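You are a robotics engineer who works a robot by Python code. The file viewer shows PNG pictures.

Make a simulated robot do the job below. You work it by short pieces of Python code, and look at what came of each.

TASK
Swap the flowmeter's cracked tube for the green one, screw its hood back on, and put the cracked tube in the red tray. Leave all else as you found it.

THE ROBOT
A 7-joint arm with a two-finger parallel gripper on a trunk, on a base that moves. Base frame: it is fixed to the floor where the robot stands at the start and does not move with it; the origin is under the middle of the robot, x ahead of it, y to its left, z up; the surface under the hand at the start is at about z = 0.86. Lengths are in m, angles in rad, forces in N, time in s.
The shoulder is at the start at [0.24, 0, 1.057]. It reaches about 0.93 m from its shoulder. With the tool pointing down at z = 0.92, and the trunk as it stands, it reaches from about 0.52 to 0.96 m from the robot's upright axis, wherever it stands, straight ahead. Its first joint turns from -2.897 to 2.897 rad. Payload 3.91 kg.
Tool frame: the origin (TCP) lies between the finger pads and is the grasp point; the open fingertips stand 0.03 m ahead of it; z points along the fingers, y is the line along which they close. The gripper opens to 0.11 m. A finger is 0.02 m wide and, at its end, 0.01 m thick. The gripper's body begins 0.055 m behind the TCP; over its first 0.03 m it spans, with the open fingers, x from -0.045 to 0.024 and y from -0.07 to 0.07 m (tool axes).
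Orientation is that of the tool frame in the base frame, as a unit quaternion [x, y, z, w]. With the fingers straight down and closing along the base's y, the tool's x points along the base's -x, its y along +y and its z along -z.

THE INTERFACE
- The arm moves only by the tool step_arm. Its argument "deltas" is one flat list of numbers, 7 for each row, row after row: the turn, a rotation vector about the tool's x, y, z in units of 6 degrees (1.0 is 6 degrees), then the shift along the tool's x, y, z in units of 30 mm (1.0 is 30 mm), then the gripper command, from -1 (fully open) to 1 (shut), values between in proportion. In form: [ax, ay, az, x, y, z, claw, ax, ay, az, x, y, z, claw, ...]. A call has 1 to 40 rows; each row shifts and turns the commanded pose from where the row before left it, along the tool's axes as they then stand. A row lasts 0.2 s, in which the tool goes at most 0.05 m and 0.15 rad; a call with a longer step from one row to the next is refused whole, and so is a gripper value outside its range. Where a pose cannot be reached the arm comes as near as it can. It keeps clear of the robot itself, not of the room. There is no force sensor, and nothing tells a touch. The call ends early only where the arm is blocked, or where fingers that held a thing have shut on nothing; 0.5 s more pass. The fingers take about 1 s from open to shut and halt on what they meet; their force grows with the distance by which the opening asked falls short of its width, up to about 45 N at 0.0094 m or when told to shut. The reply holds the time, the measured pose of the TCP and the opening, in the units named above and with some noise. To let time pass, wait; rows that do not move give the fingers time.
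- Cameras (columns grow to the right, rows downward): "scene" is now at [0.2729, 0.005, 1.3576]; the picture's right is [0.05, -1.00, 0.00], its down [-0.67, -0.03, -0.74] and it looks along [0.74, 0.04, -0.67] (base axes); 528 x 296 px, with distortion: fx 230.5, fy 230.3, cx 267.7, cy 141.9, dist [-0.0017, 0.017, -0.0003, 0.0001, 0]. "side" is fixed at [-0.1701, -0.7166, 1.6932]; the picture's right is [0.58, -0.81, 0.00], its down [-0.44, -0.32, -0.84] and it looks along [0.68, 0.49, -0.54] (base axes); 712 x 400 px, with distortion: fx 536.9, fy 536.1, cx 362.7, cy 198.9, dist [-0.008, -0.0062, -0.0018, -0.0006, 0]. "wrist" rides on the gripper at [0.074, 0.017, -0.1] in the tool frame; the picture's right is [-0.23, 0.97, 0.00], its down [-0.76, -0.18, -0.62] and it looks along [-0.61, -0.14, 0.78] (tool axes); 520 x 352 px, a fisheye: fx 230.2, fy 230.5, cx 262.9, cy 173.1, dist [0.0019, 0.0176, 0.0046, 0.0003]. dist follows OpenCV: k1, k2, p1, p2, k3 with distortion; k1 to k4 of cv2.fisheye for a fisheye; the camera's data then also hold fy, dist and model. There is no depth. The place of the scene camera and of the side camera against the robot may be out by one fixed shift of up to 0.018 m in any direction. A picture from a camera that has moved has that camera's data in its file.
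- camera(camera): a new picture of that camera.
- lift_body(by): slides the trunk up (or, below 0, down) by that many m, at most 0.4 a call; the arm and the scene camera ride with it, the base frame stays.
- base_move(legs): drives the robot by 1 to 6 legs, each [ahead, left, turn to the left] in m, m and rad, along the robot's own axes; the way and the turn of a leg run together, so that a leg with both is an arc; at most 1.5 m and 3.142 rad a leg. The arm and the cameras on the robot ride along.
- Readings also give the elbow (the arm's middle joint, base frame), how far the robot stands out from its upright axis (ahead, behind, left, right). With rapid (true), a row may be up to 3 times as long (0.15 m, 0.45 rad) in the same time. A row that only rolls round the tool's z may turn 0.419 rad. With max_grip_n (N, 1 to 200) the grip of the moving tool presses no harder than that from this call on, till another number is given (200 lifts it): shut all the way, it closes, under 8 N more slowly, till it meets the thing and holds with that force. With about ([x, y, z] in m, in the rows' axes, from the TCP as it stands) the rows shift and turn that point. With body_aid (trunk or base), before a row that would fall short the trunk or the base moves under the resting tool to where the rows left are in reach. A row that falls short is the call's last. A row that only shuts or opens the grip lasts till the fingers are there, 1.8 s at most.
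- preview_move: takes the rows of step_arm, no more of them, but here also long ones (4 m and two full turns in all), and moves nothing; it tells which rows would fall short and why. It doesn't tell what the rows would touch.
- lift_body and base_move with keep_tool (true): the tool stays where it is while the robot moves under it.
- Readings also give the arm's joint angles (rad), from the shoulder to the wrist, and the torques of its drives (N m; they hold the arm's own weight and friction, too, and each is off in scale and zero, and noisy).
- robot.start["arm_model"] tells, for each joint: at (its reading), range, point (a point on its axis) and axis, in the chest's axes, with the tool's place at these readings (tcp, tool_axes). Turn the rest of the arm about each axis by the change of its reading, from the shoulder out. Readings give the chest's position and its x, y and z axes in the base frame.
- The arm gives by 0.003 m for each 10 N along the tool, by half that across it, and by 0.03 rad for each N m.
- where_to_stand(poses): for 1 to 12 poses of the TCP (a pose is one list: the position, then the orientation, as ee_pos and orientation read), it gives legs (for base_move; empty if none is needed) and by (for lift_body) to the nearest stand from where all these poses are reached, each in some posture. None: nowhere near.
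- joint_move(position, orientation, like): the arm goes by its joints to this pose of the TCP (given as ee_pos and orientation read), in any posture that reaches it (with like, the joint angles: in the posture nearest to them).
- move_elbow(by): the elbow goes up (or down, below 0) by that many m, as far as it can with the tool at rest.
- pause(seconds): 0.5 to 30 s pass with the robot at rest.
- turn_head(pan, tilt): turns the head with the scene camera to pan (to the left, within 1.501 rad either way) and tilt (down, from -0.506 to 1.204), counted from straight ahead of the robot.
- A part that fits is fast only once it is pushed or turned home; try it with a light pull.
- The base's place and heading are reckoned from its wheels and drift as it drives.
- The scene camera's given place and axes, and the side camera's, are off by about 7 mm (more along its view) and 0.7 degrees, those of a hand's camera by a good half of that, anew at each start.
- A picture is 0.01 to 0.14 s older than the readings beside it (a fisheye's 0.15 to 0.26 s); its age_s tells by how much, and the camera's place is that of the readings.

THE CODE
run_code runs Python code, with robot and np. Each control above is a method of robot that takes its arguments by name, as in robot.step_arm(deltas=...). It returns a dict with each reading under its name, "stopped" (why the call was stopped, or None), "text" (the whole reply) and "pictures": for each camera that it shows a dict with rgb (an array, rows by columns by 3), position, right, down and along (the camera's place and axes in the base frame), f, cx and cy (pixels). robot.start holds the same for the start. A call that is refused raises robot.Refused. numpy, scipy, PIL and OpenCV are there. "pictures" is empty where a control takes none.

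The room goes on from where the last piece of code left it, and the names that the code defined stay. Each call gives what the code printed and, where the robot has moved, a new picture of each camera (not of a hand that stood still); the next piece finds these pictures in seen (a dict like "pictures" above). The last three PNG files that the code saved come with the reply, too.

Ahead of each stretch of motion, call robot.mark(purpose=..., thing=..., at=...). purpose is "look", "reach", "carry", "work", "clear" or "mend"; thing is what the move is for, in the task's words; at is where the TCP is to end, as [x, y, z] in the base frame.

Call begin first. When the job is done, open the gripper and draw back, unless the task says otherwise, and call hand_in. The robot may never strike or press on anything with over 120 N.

Request:
begin()

```text
The code runs in /workdir/runs/start0.
time: 0.0
ee_pos: [0.5527, -0.0461, 1.1446]
orientation: [0.0, 1.0, 0.001, 0.0]
grip_width: 0.1101
joint angles: [-1.089, 2.026, 0.942, 2.058, 0.852, 1.836, 1.922]
joint torques: [0.27, 11.03, -5.98, -3.81, 0.01, 0.15, 0.06]
elbow: [0.4128, 0.2676, 1.2357]
trunk travel left (down, up): [-0.572, 0.111]
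robot x, y, heading: [-0.0019, 0.0017, 0.001]
stands out: [0.6, 0.34, 0.34, 0.34]
chest position: [0.1396, -0.0004, 1.056]
chest axes: [[1.0, 0.0, 0.0], [0.0, 1.0, 0.0], [0.0, 0.0, 1.0]]
head pan, tilt: [0.049, 0.733]
at 0 s; pictures: scene, wrist, side
```

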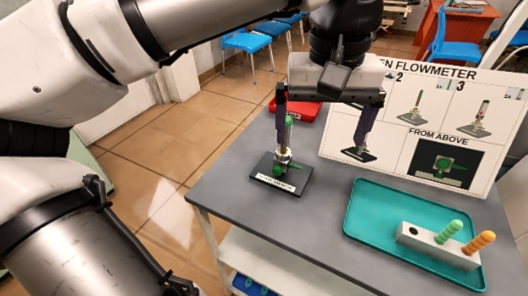

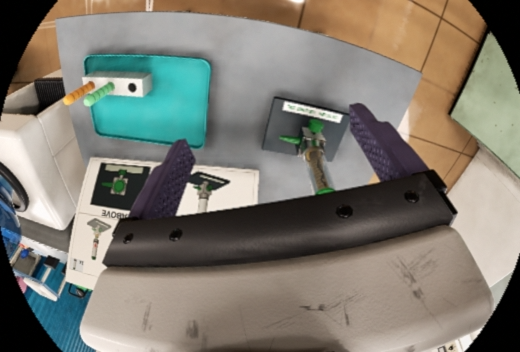

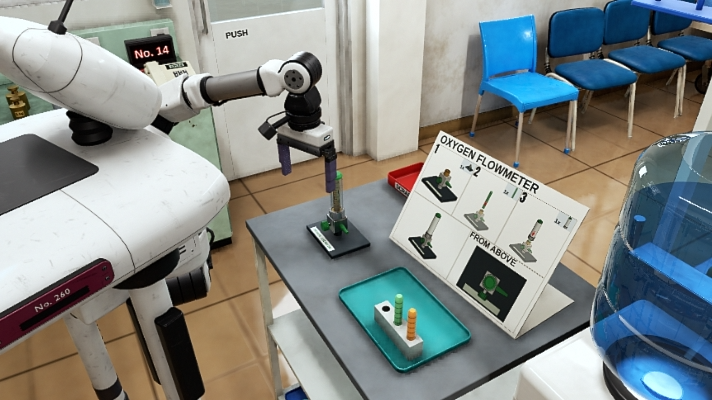

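```python
from PIL import Image
import cv2
print(robot.start.keys())
P=robot.start['pictures']
for k,v in P.items():
    print(k,{a:(b if a!='rgb' else b.shape) for a,b in v.items()})
print(robot.start['arm_model'])
def crop(p,box,s,name):
    im=Image.fromarray(p['rgb'] if isinstance(p,dict) else p).crop(box)
    im=im.resize((im.width*s,im.height*s),Image.BICUBIC); im.save(name)
crop(P['side'],(380,120,600,345),5,'a.png')
crop(P['scene'],(310,50,528,210),5,'b.png')
crop(P['side'],(290,150,400,270),8,'c.png')
```

```text
dict_keys(['stopped', 'text', 'time', 'ee_pos', 'orientation', 'grip_width', 'joint angles', 'joint torques', 'elbow', 'trunk travel left (down, up)', 'robot x, y, heading', 'stands out', 'chest position', 'chest axes', 'head pan, tilt', 'pictures', 'arm_model'])
scene {'position': array([0.2729, 0.005 , 1.3576]), 'right': array([ 0.0487, -0.9988,  0.    ]), 'down': array([-0.6688, -0.0326, -0.7428]), 'along': array([ 0.7419,  0.0361, -0.6696]), 'f': 230.5, 'cx': 267.7, 'cy': 141.9, 'fy': 230.3, 'dist': array([-0.0017,  0.017 , -0.0003,  0.0001,  0.    ]), 'model': 'radial', 'age_s': 0.021, 'rgb': (296, 528, 3)}
wrist {'position': array([ 0.48  , -0.0286,  1.2466]), 'right': array([2.274e-01, 9.738e-01, 1.000e-04]), 'down': array([ 0.7621, -0.178 ,  0.6225]), 'along': array([ 0.6062, -0.1415, -0.7826]), 'f': 230.2, 'cx': 262.9, 'cy': 173.1, 'fy': 230.5, 'dist': array([0.0019, 0.0176, 0.0046, 0.0003]), 'model': 'fisheye', 'age_s': 0.182, 'rgb': (352, 520, 3)}
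side {'position': array([-0.1701, -0.7166,  1.6932]), 'right': array([ 0.5834, -0.8122,  0.    ]), 'down': array([-0.442 , -0.3175, -0.8389]), 'along': array([ 0.6814,  0.4894, -0.5443]), 'f': 536.9, 'cx': 362.7, 'cy': 198.9, 'fy': 536.1, 'dist': array([-0.008 , -0.0062, -0.0018, -0.0006,  0.    ]), 'model': 'radial', 'age_s': 0.062, 'rgb': (400, 712, 3)}
{'at': [-1.08839, 2.02563, 0.94195, 2.05757, 0.85224, 1.83574, 1.92248], 'range': [[-2.86234, 2.86234], [-1.15192, 2.16421], [-2.56563, 2.56563], [0.03491, 2.56563], [-2.86234, 2.86234], [-2.00713, 2.00713], [-3.00197, 3.00197]], 'point': [[0.1, 0.0, 0.1], [0.1, 0.0, 0.0], [0.145, 0.0859, 0.0474], [0.2711, 0.2652, 0.1768], [0.3322, 0.1756, 0.2294], [0.4136, -0.0462, 0.2934], [0.4135, -0.0462, 0.2234]], 'axis': [[0.0, 0.0, -1.0], [0.8859, -0.4639, 0.0], [0.4167, 0.7958, 0.4393], [0.6859, 0.0419, -0.7265], [0.3324, -0.9062, 0.2615], [0.9388, 0.3444, 0.0001], [-0.0001, 0.0004, -1.0]], 'slides': [False, False, False, False, False, False, False], 'tcp': [0.4135, -0.0461, 0.0884], 'tool_axes': [[-1.0, 0.0001, 0.0001], [0.0001, 1.0, 0.0004], [-0.0001, 0.0004, -1.0]]}
at 0 s; pictures: a.png, b.png, c.png
```

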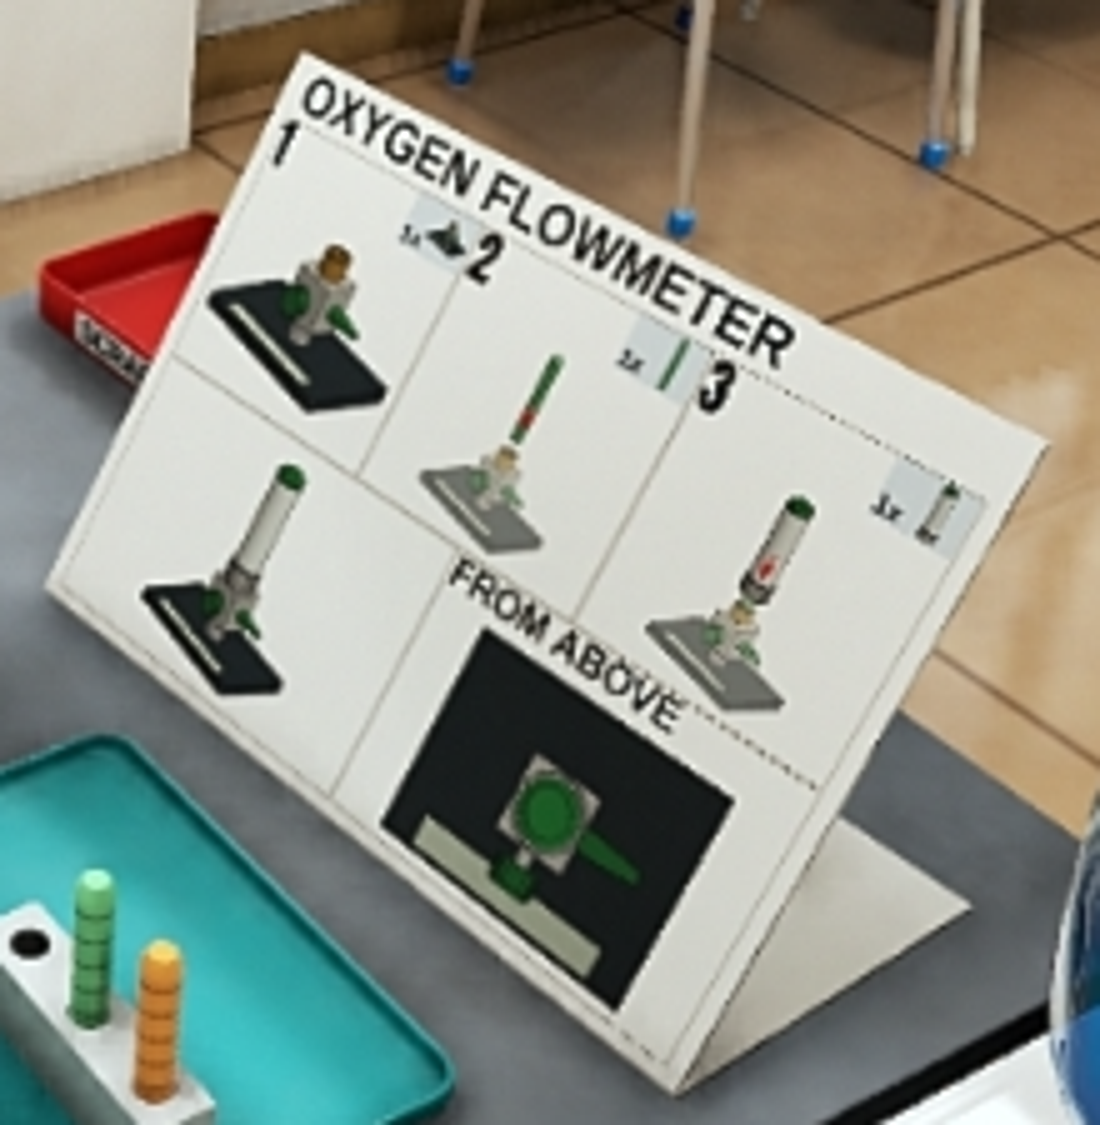

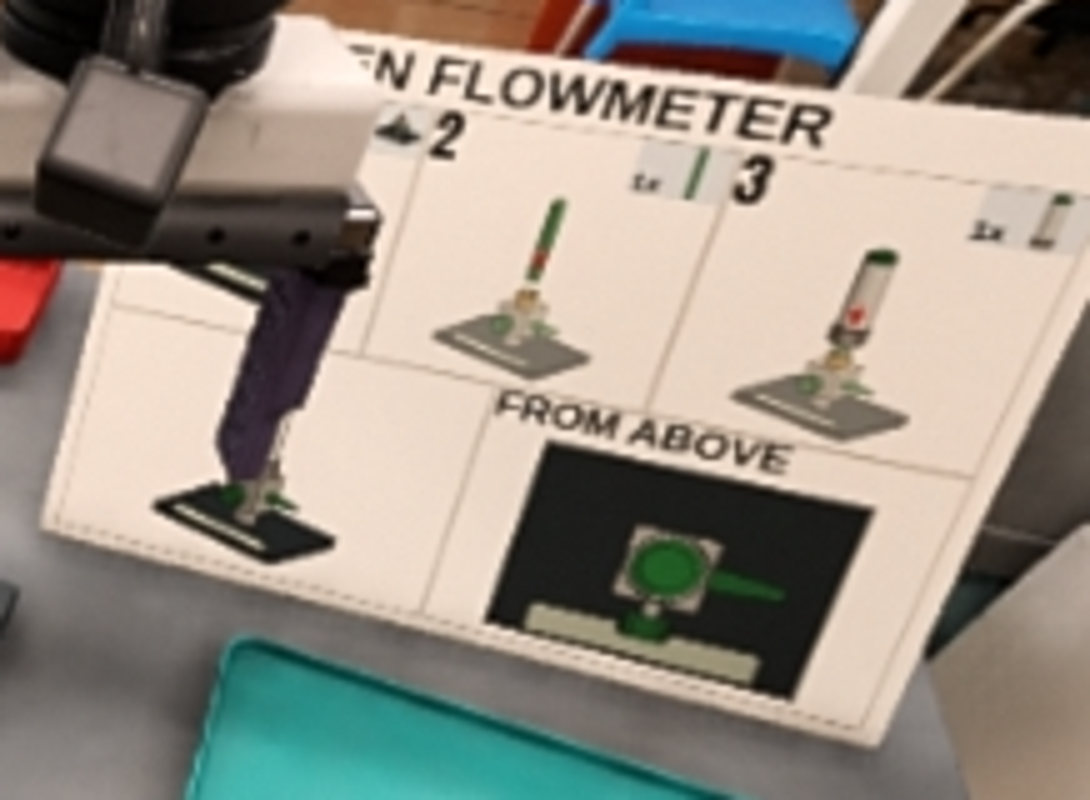

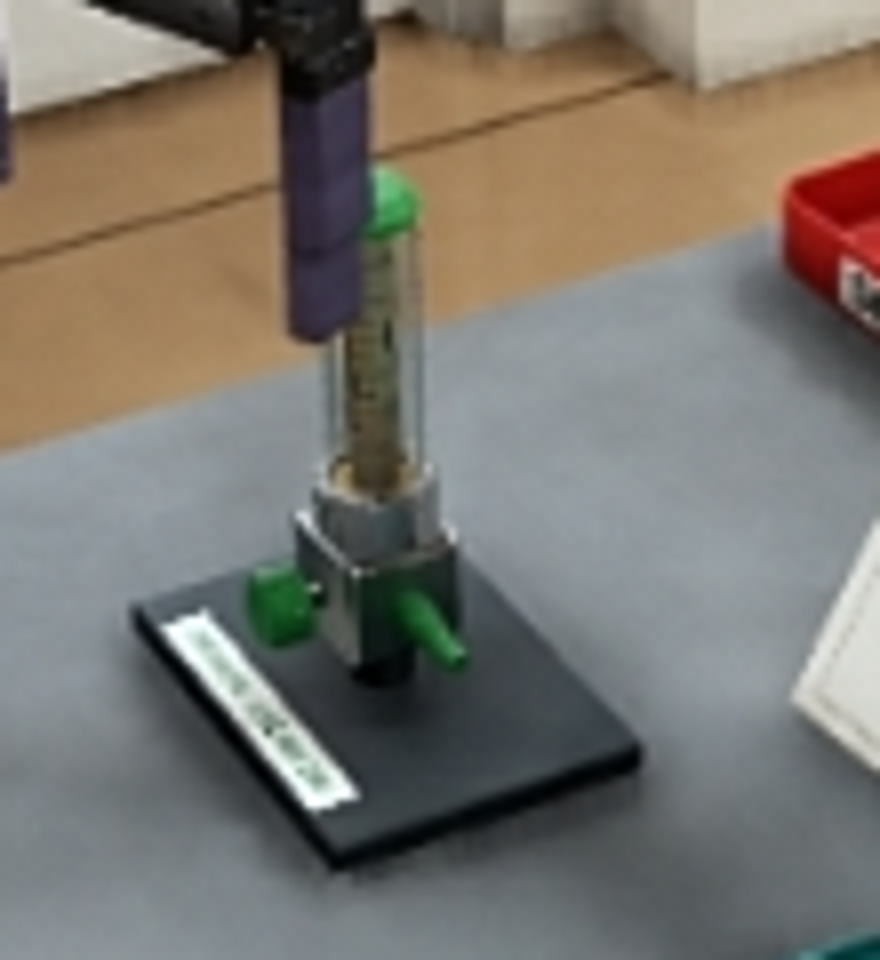

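```python
from scipy.spatial.transform import Rotation as Rot
def avg(cam,n=6):
    ps=[robot.camera(camera=cam) for i in range(n)]
    p=dict(ps[-1]['pictures'][cam]); 
    p['rgb']=np.mean([q['pictures'][cam]['rgb'].astype(float) for q in ps],0).round().astype(np.uint8)
    for k in ['position','right','down','along']:
        p[k]=np.mean([q['pictures'][cam][k] for q in ps],0)
    p['r']={k:v for k,v in ps[-1].items() if k not in('pictures','text')}
    return p
S0=avg('scene');D0=avg('side');W0=avg('wrist')
print(S0['r'])
from PIL import ImageDraw
def crop(p,box,s,name,pts=None,grid=10,gamma=1):
    a=p['rgb'] if isinstance(p,dict) else p
    if gamma!=1: a=(255*(a/255.)**gamma).astype(np.uint8)
    im=Image.fromarray(a).crop(box)
    im=im.resize((im.width*s,im.height*s),Image.BICUBIC)
    d=ImageDraw.Draw(im)
    if grid:
        for x in range((box[0]//grid+1)*grid,box[2],grid):
            X=(x-box[0]+.5)*s; d.line([X,0,X,8],fill=(255,255,0)); d.text((X-8,9),str(x),fill=(255,0,255))
        for y in range((box[1]//grid+1)*grid,box[3],grid):
            Y=(y-box[1]+.5)*s; d.line([0,Y,8,Y],fill=(255,255,0)); d.text((10,Y-5),str(y),fill=(255,0,255))
    if pts is not None:
        for u,v in pts:
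            X=(u-box[0]+.5)*s;Y=(v-box[1]+.5)*s
            d.ellipse([X-1.2,Y-1.2,X+1.2,Y+1.2],fill=(255,0,0))
    im.save(name)
crop(S0,(240,90,335,205),9,'a.png')
crop(W0,(255,85,365,205),9,'b.png')
crop(D0,(295,160,385,265),10,'c.png')
```

```text
{'stopped': None, 'taken': ''}
at 0 s; pictures: a.png, b.png, c.png
```

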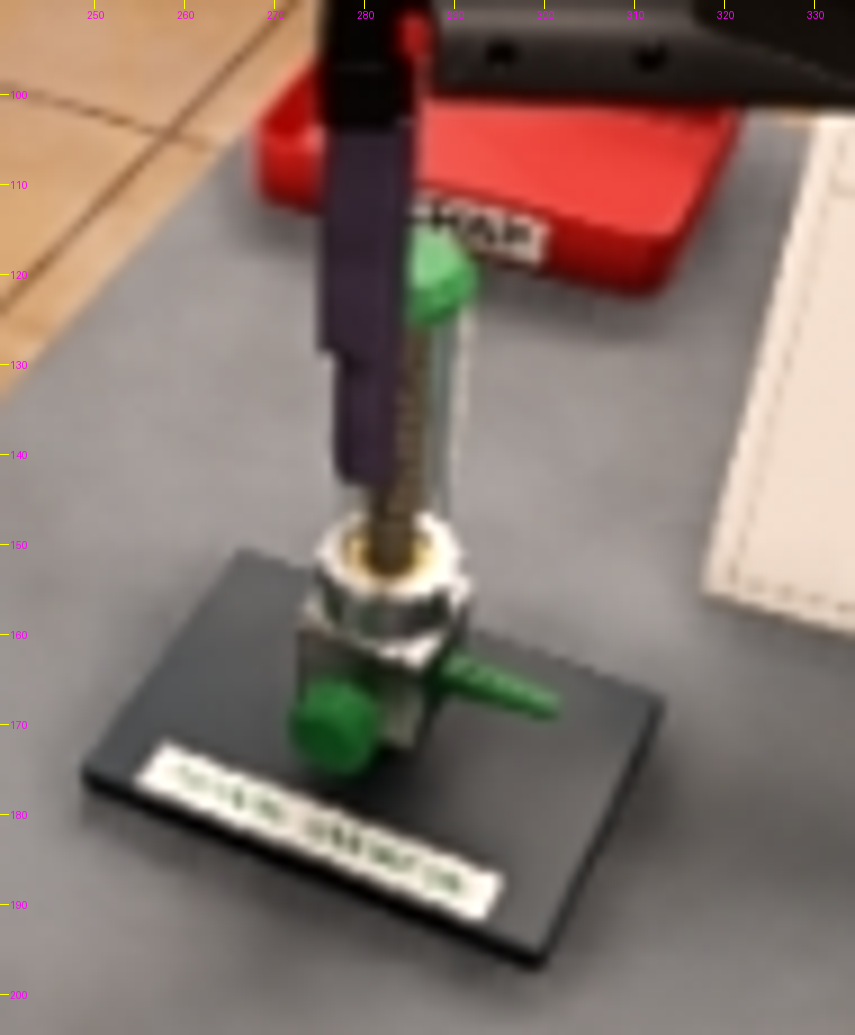

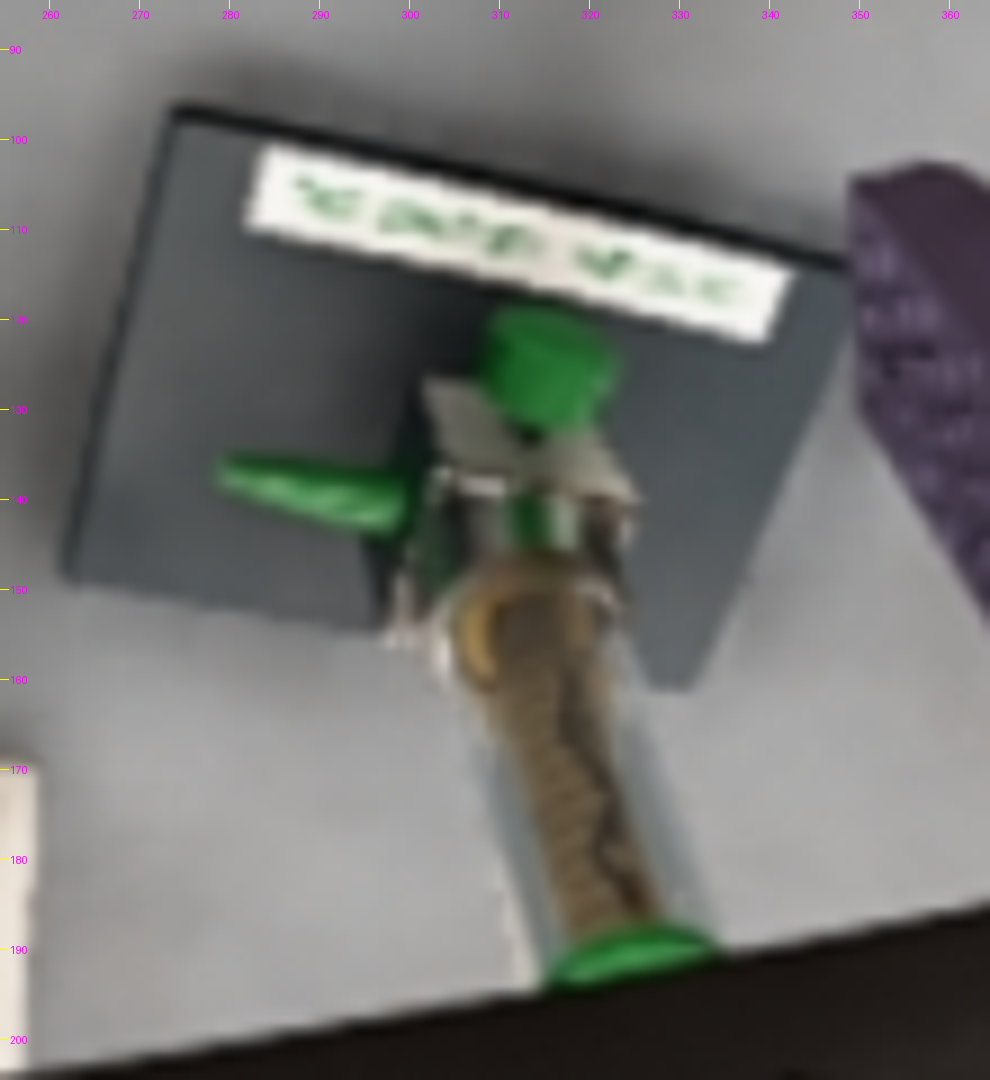

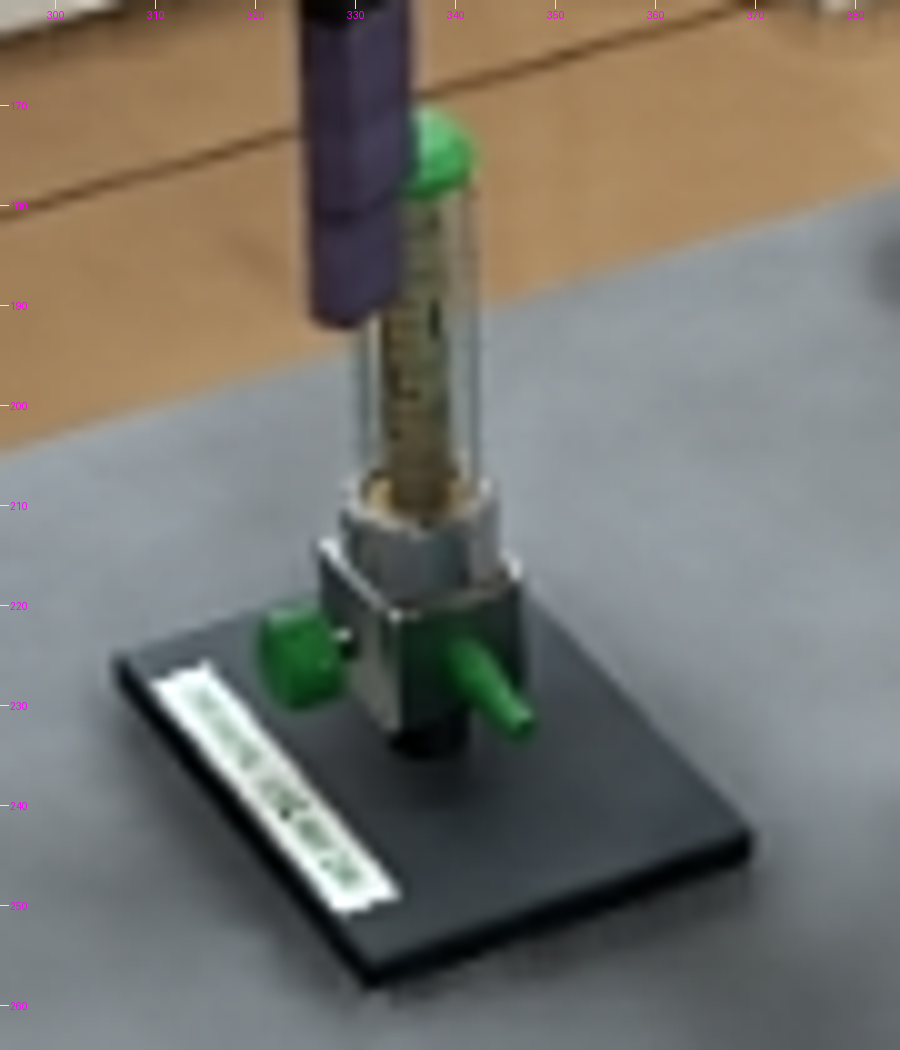

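```python
crop(S0,(335,170,505,296),7,'a.png')
crop(W0,(55,45,220,160),7,'b.png')
crop(D0,(330,260,480,380),8,'c.png')
def ray(p,uv):
    K=np.array([[p['f'],0,p['cx']],[0,p['fy'],p['cy']],[0,0,1]])
    a=np.array(uv,float).reshape(-1,1,2)
    n=(cv2.fisheye.undistortPoints(a,K,np.array(p['dist'])) if p['model']=='fisheye' else cv2.undistortPoints(a,K,np.array(p['dist'])))[0,0]
    d=n[0]*p['right']+n[1]*p['down']+p['along']; return d/np.linalg.norm(d)
def proj(p,X):
    X=np.atleast_2d(X)-p['position']
    c=X@np.array([p['right'],p['down'],p['along']]).T
    k=p['dist']
    if p['model']=='fisheye':
        r=np.hypot(c[:,0],c[:,1])+1e-12; th=np.arctan2(r,c[:,2])
        td=th*(1+k[0]*th**2+k[1]*th**4+k[2]*th**6+k[3]*th**8)
        x=c[:,0]/r*td;y=c[:,1]/r*td
    else:
        a=c[:,0]/c[:,2];b=c[:,1]/c[:,2];r2=a*a+b*b;g=1+k[0]*r2+k[1]*r2**2+k[4]*r2**3
        x=a*g+2*k[2]*a*b+k[3]*(r2+2*a*a);y=b*g+k[2]*(r2+2*b*b)+2*k[3]*a*b
    return np.c_[p['f']*x+p['cx'],p['fy']*y+p['cy']]
def onz(p,uv,z):
    d=ray(p,uv);return p['position']+d*(z-p['position'][2])/d[2]
def tri(obs):
    A=np.zeros((3,3));b=np.zeros(3)
    for p,uv in obs:
        d=ray(p,uv);M=np.eye(3)-np.outer(d,d);A+=M;b+=M@p['position']
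    X=np.linalg.solve(A,b);return X,[ (proj(p,X)[0]-uv).round(1) for p,uv in obs]
np.set_printoptions(precision=4,suppress=True,linewidth=150)
print(tri([(S0,(299.5,195.5)),(D0,(331.5,256)),(W0,(273.8,98))]))
print(tri([(S0,(313.3,167.2)),(D0,(369.6,242.8)),(W0,(262,149.6))]))
print(tri([(S0,(301.6,168.3)),(D0,(347,232)),(W0,(278.8,136.8))]))
print(tri([(S0,(287,118)),(D0,(336.5,173.5))]))
```

```text
(array([ 0.6224, -0.0514,  0.8577]), [array([-3.2,  0.6]), array([-0.5, -0.5]), array([-5.2,  1.9])])
(array([ 0.7239, -0.0964,  0.8554]), [array([-3. ,  0.5]), array([ 0.1, -0.5]), array([-4.3,  0.9])])
(array([ 0.6799, -0.0562,  0.8981]), [array([-3.2,  0.6]), array([-0.6, -0.3]), array([-5.3,  2. ])])
(array([ 0.6964, -0.018 ,  1.0472]), [array([-0.,  1.]), array([ 0.3, -0.8])])
at 0 s; pictures: a.png, b.png, c.png
```

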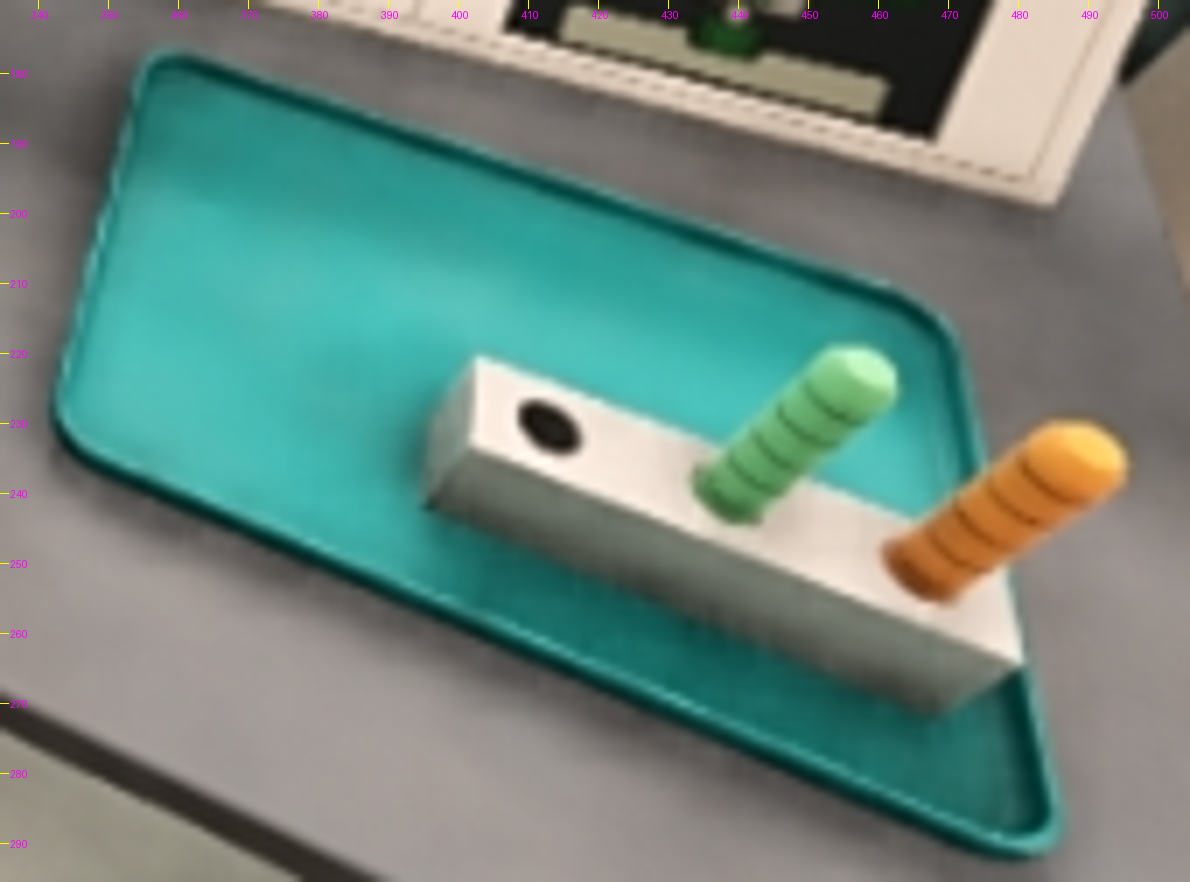

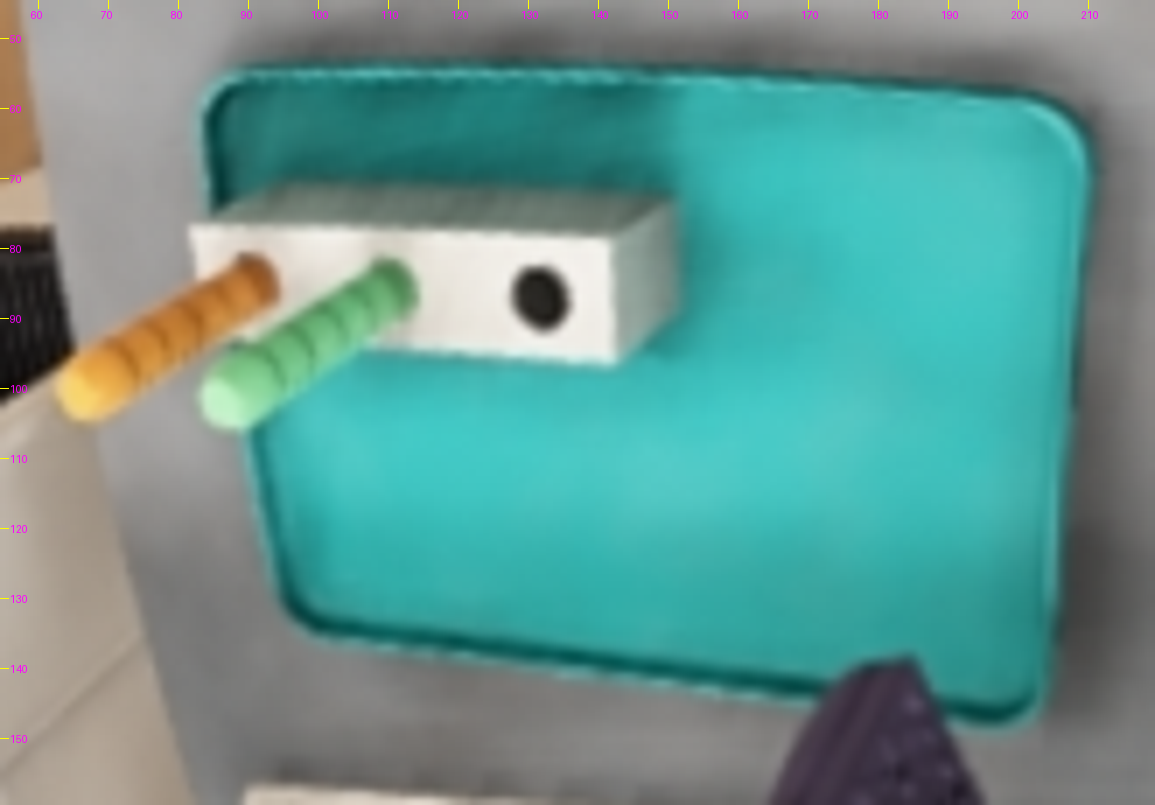

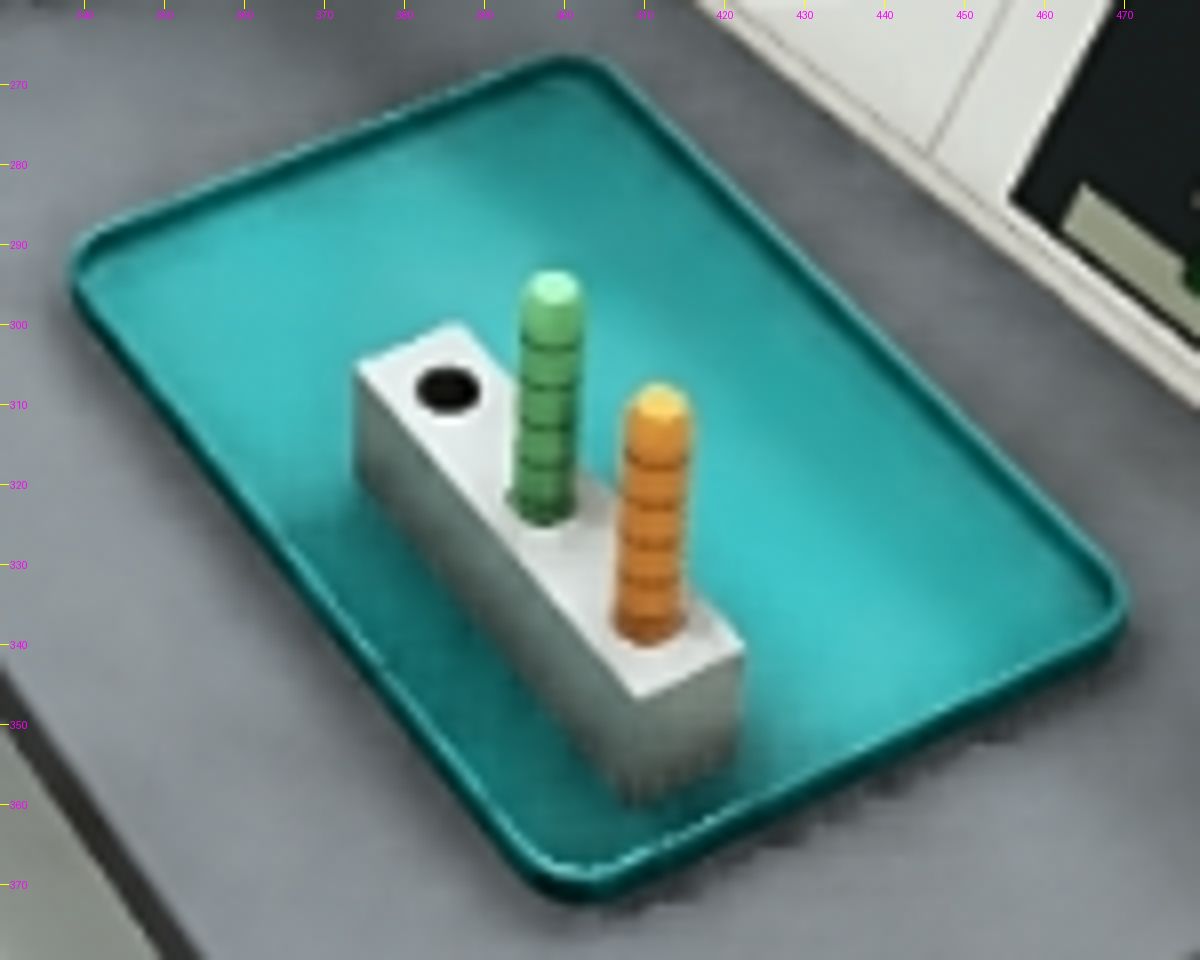

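```python
st=robot.start
p0=np.array(st['ee_pos']);R0=Rot.from_quat(st['orientation'])
tips=np.array([[x,s*y,0.03] for s in(1,-1) for y in(.055,.065) for x in(-.01,.01)])
T=p0+R0.apply(tips)
crop(S0,(260,60,400,160),8,'a.png',proj(S0,T),gamma=.6)
crop(D0,(265,115,350,200),12,'b.png',proj(D0,T),gamma=.6)
crop(W0,(110,85,470,260),4,'c.png',proj(W0,T),gamma=.6,grid=20)
print(proj(W0,T))
print(R0.inv().apply(W0['position']-p0),[R0.inv().apply(W0[k]) for k in('right','down','along')])
```

```text
[[344.62   135.0284]
 [343.2337 108.2001]
 [358.2668 132.7235]
 [357.7989 105.9879]
 [192.4542 164.4875]
 [181.5068 141.8877]
 [180.8526 167.0194]
 [169.508  145.0709]]
[ 0.0727  0.0177 -0.102 ] [array([-0.2274,  0.9738,  0.0018]), array([-0.7621, -0.1768, -0.6229]), array([-0.6062, -0.1431,  0.7823])]
at 0 s; pictures: a.png, b.png, c.png
```

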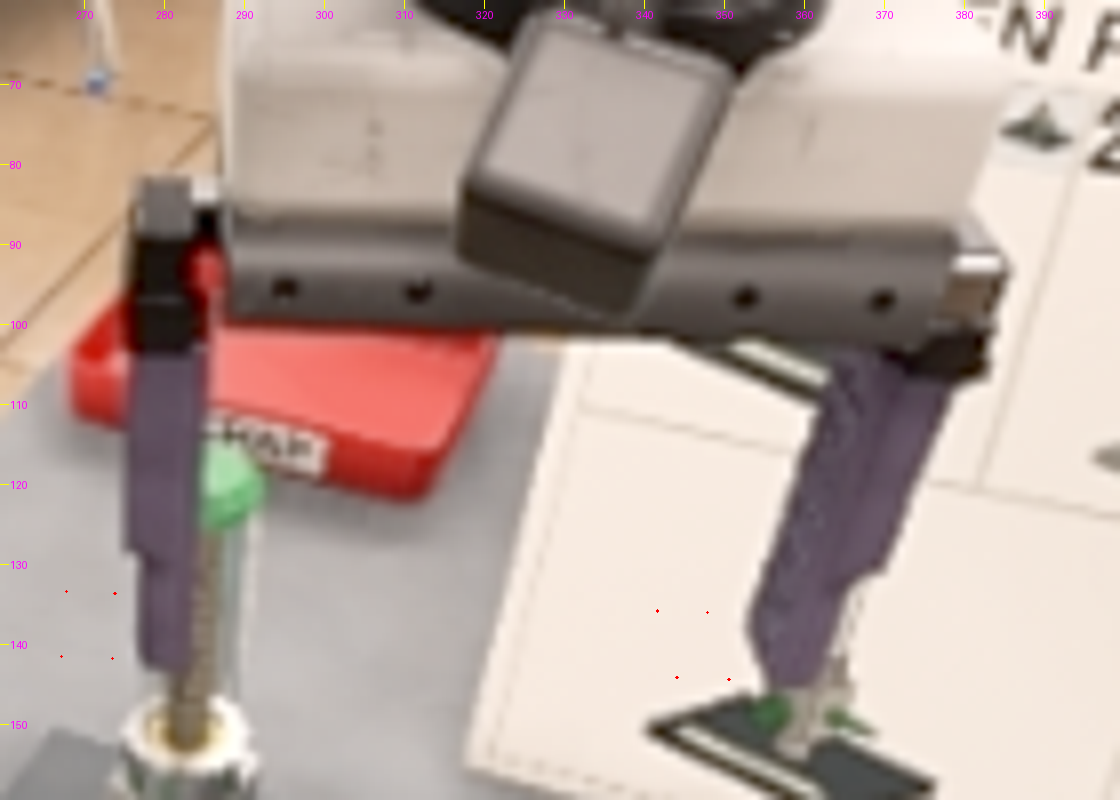

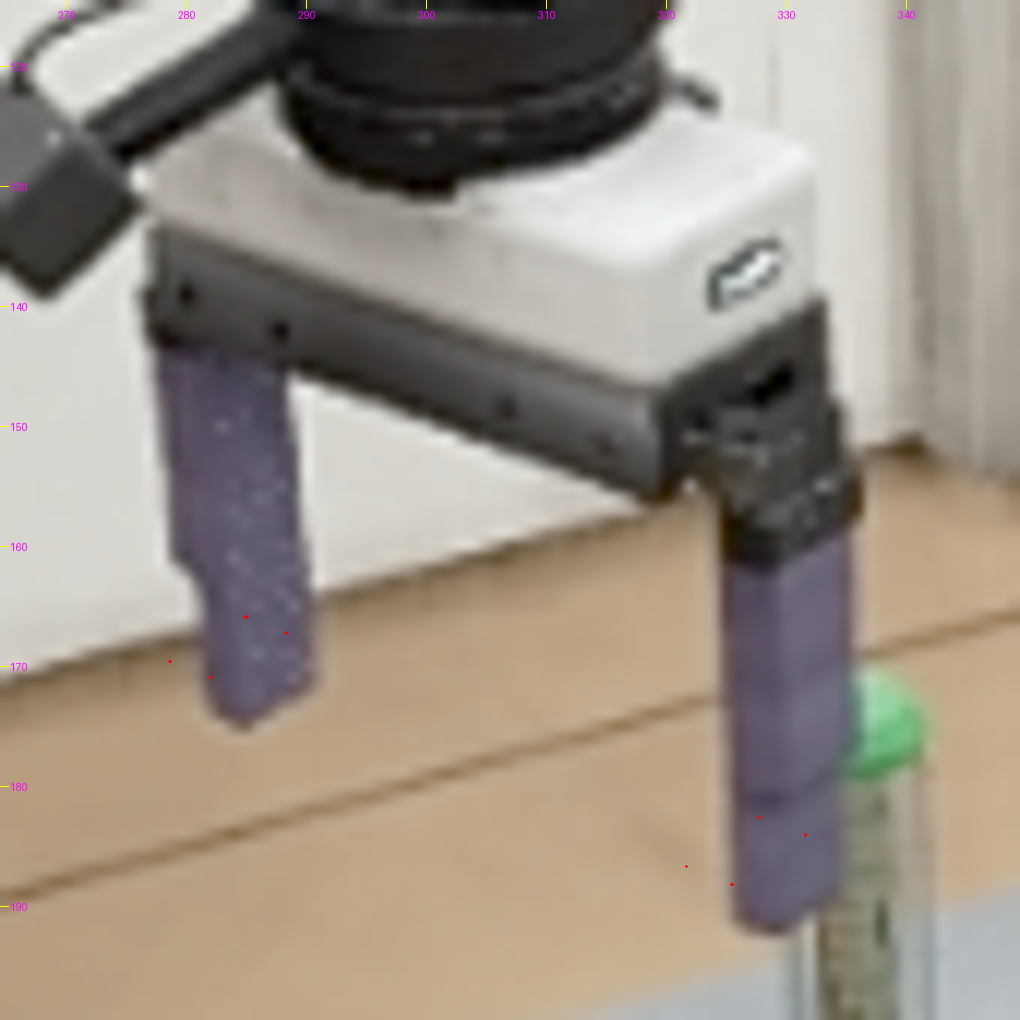

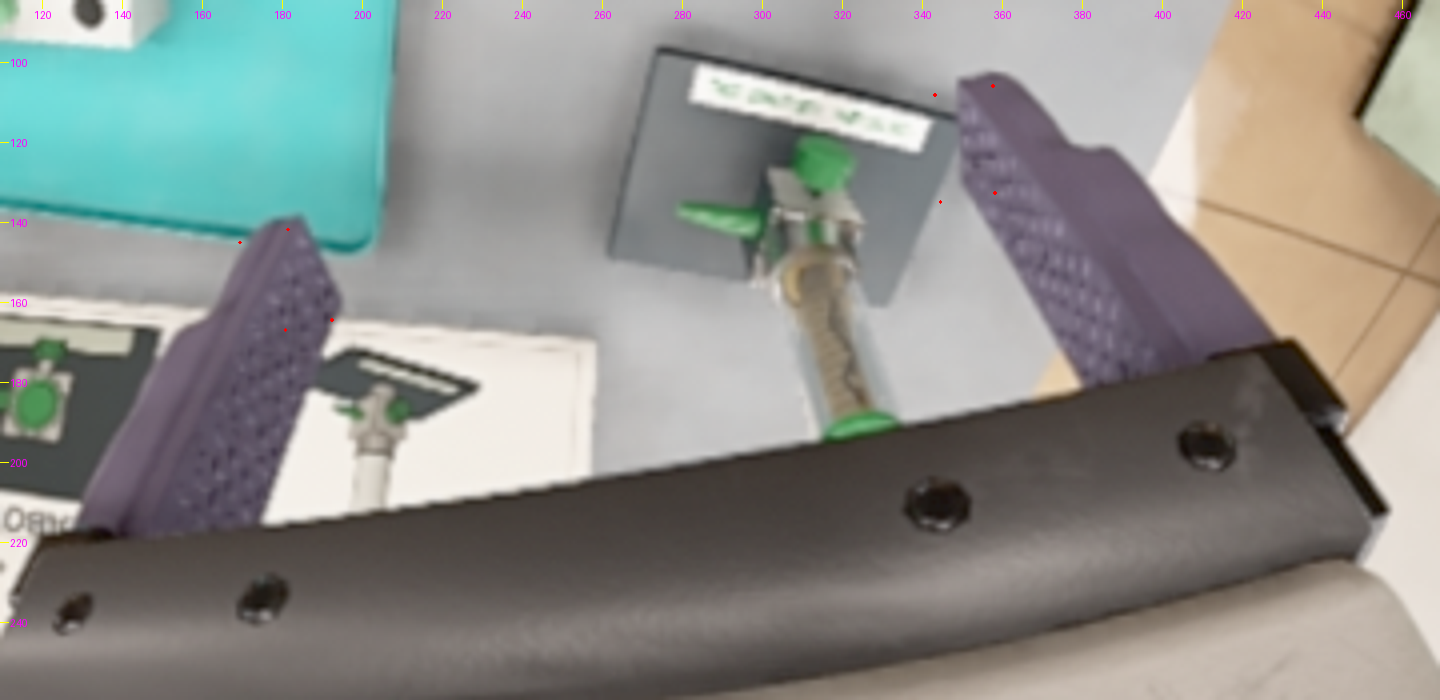

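```python
def multi(items,name):
    ims=[]
    for it in items:
        p,box,s=it[:3]; kw=it[3] if len(it)>3 else {}
        crop(p,box,s,'/tmp/_t.bmp',**kw); ims.append(Image.open('/tmp/_t.bmp').copy())
    W=sum(i.width for i in ims)+5*len(ims);H=max(i.height for i in ims)
    o=Image.new('RGB',(W,H));x=0
    for i in ims:o.paste(i,(x,0));x+=i.width+5
    o.save(name)
multi([(W0,(155,125,215,185),11,dict(gamma=.6)),(W0,(335,90,395,150),11,dict(gamma=.6))],'a.png')
crop(W0,(0,0,520,352),3,'b.png',grid=20)
crop(D0,(230,110,620,400),4,'c.png',grid=20)
```

```text
at 0 s; pictures: a.png, b.png, c.png
```

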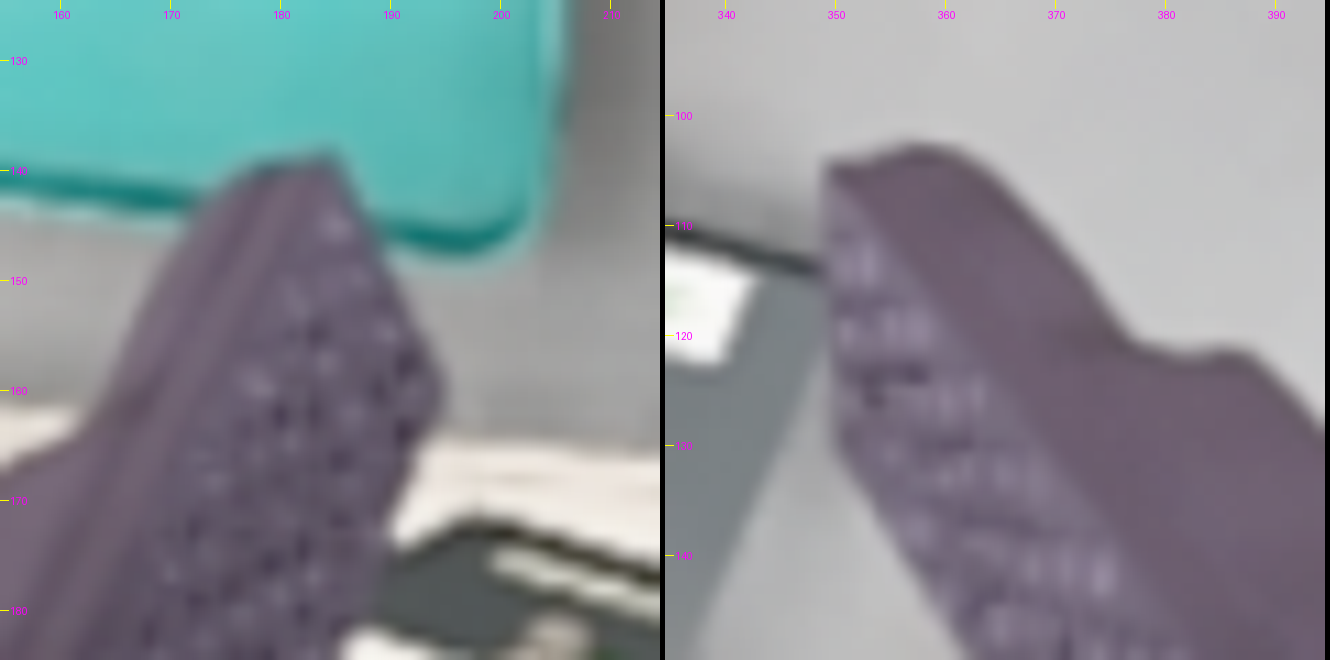

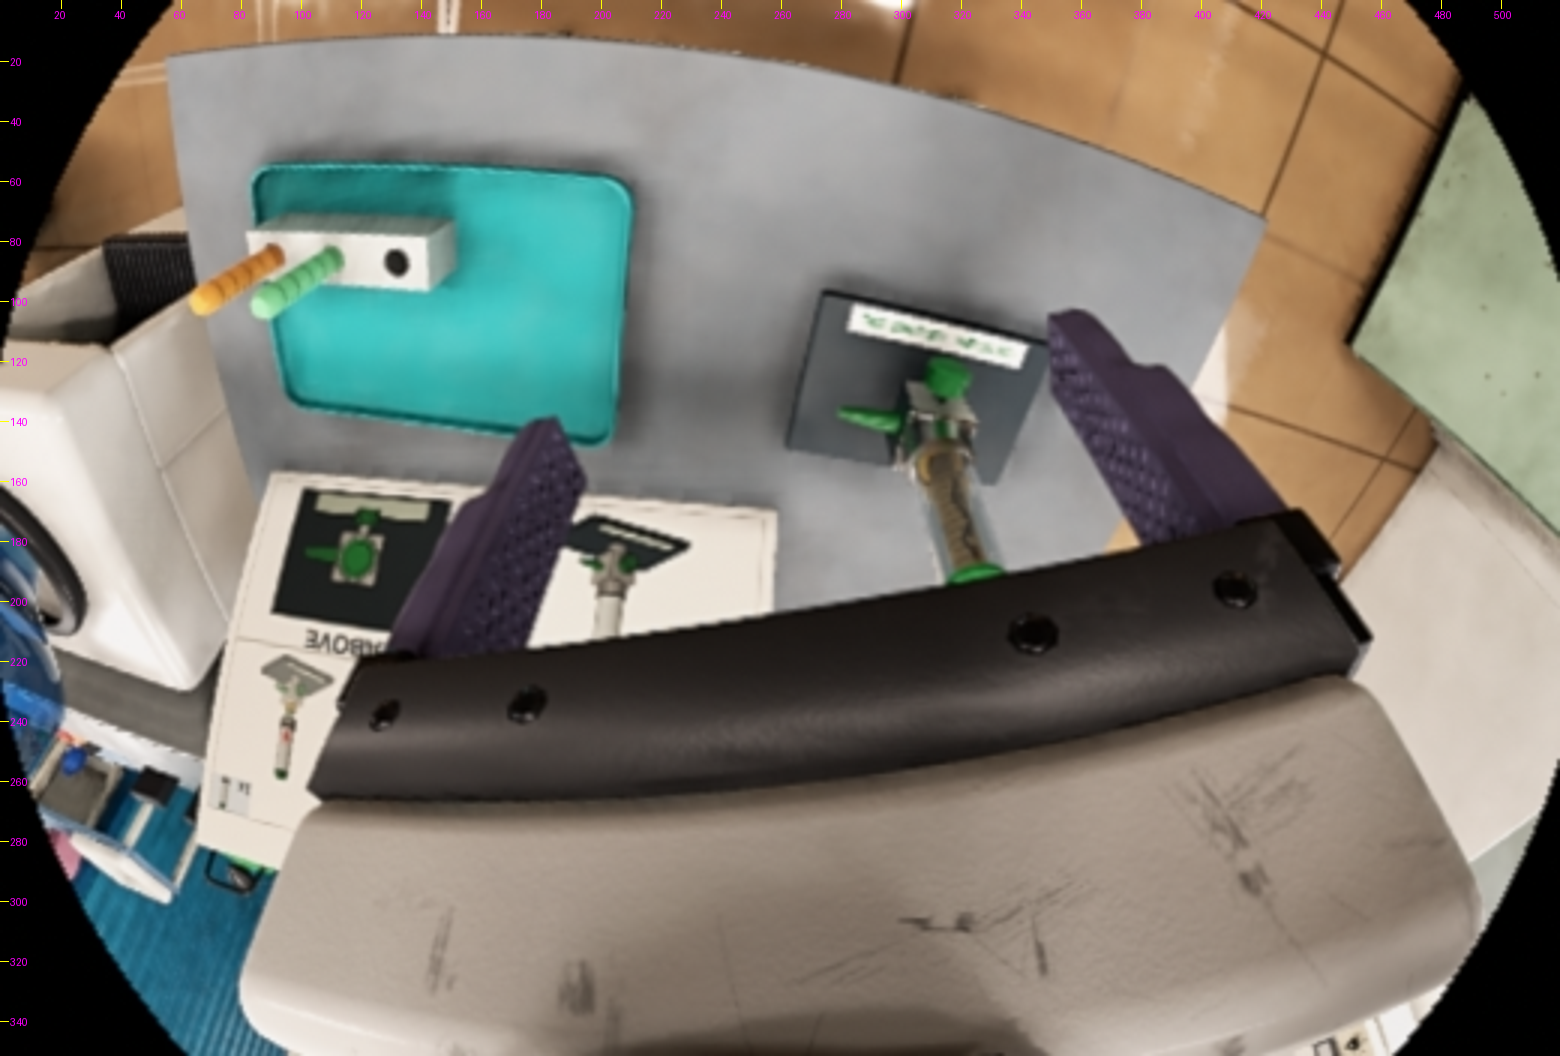

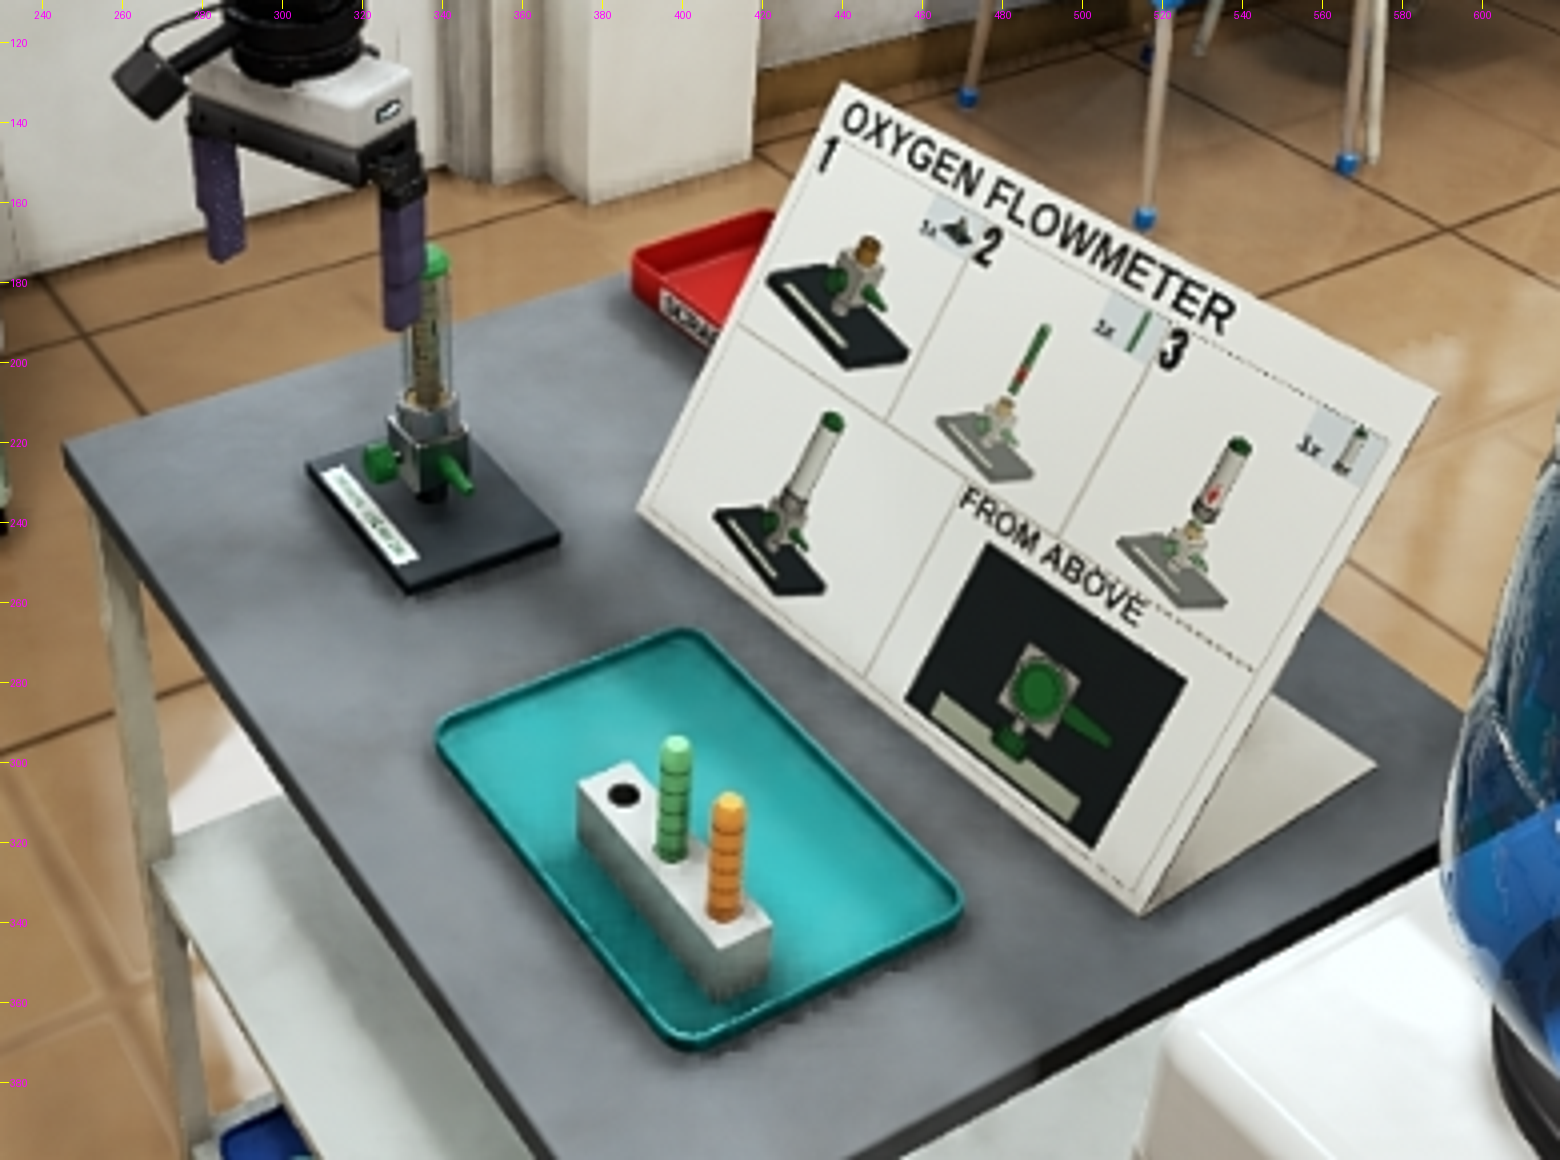

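```python
crop(S0,(170,40,528,296),4,'a.png',grid=20)
crop(W0,(70,145,270,235),7,'b.png')
```

```text
at 0 s; pictures: a.png, b.png
```

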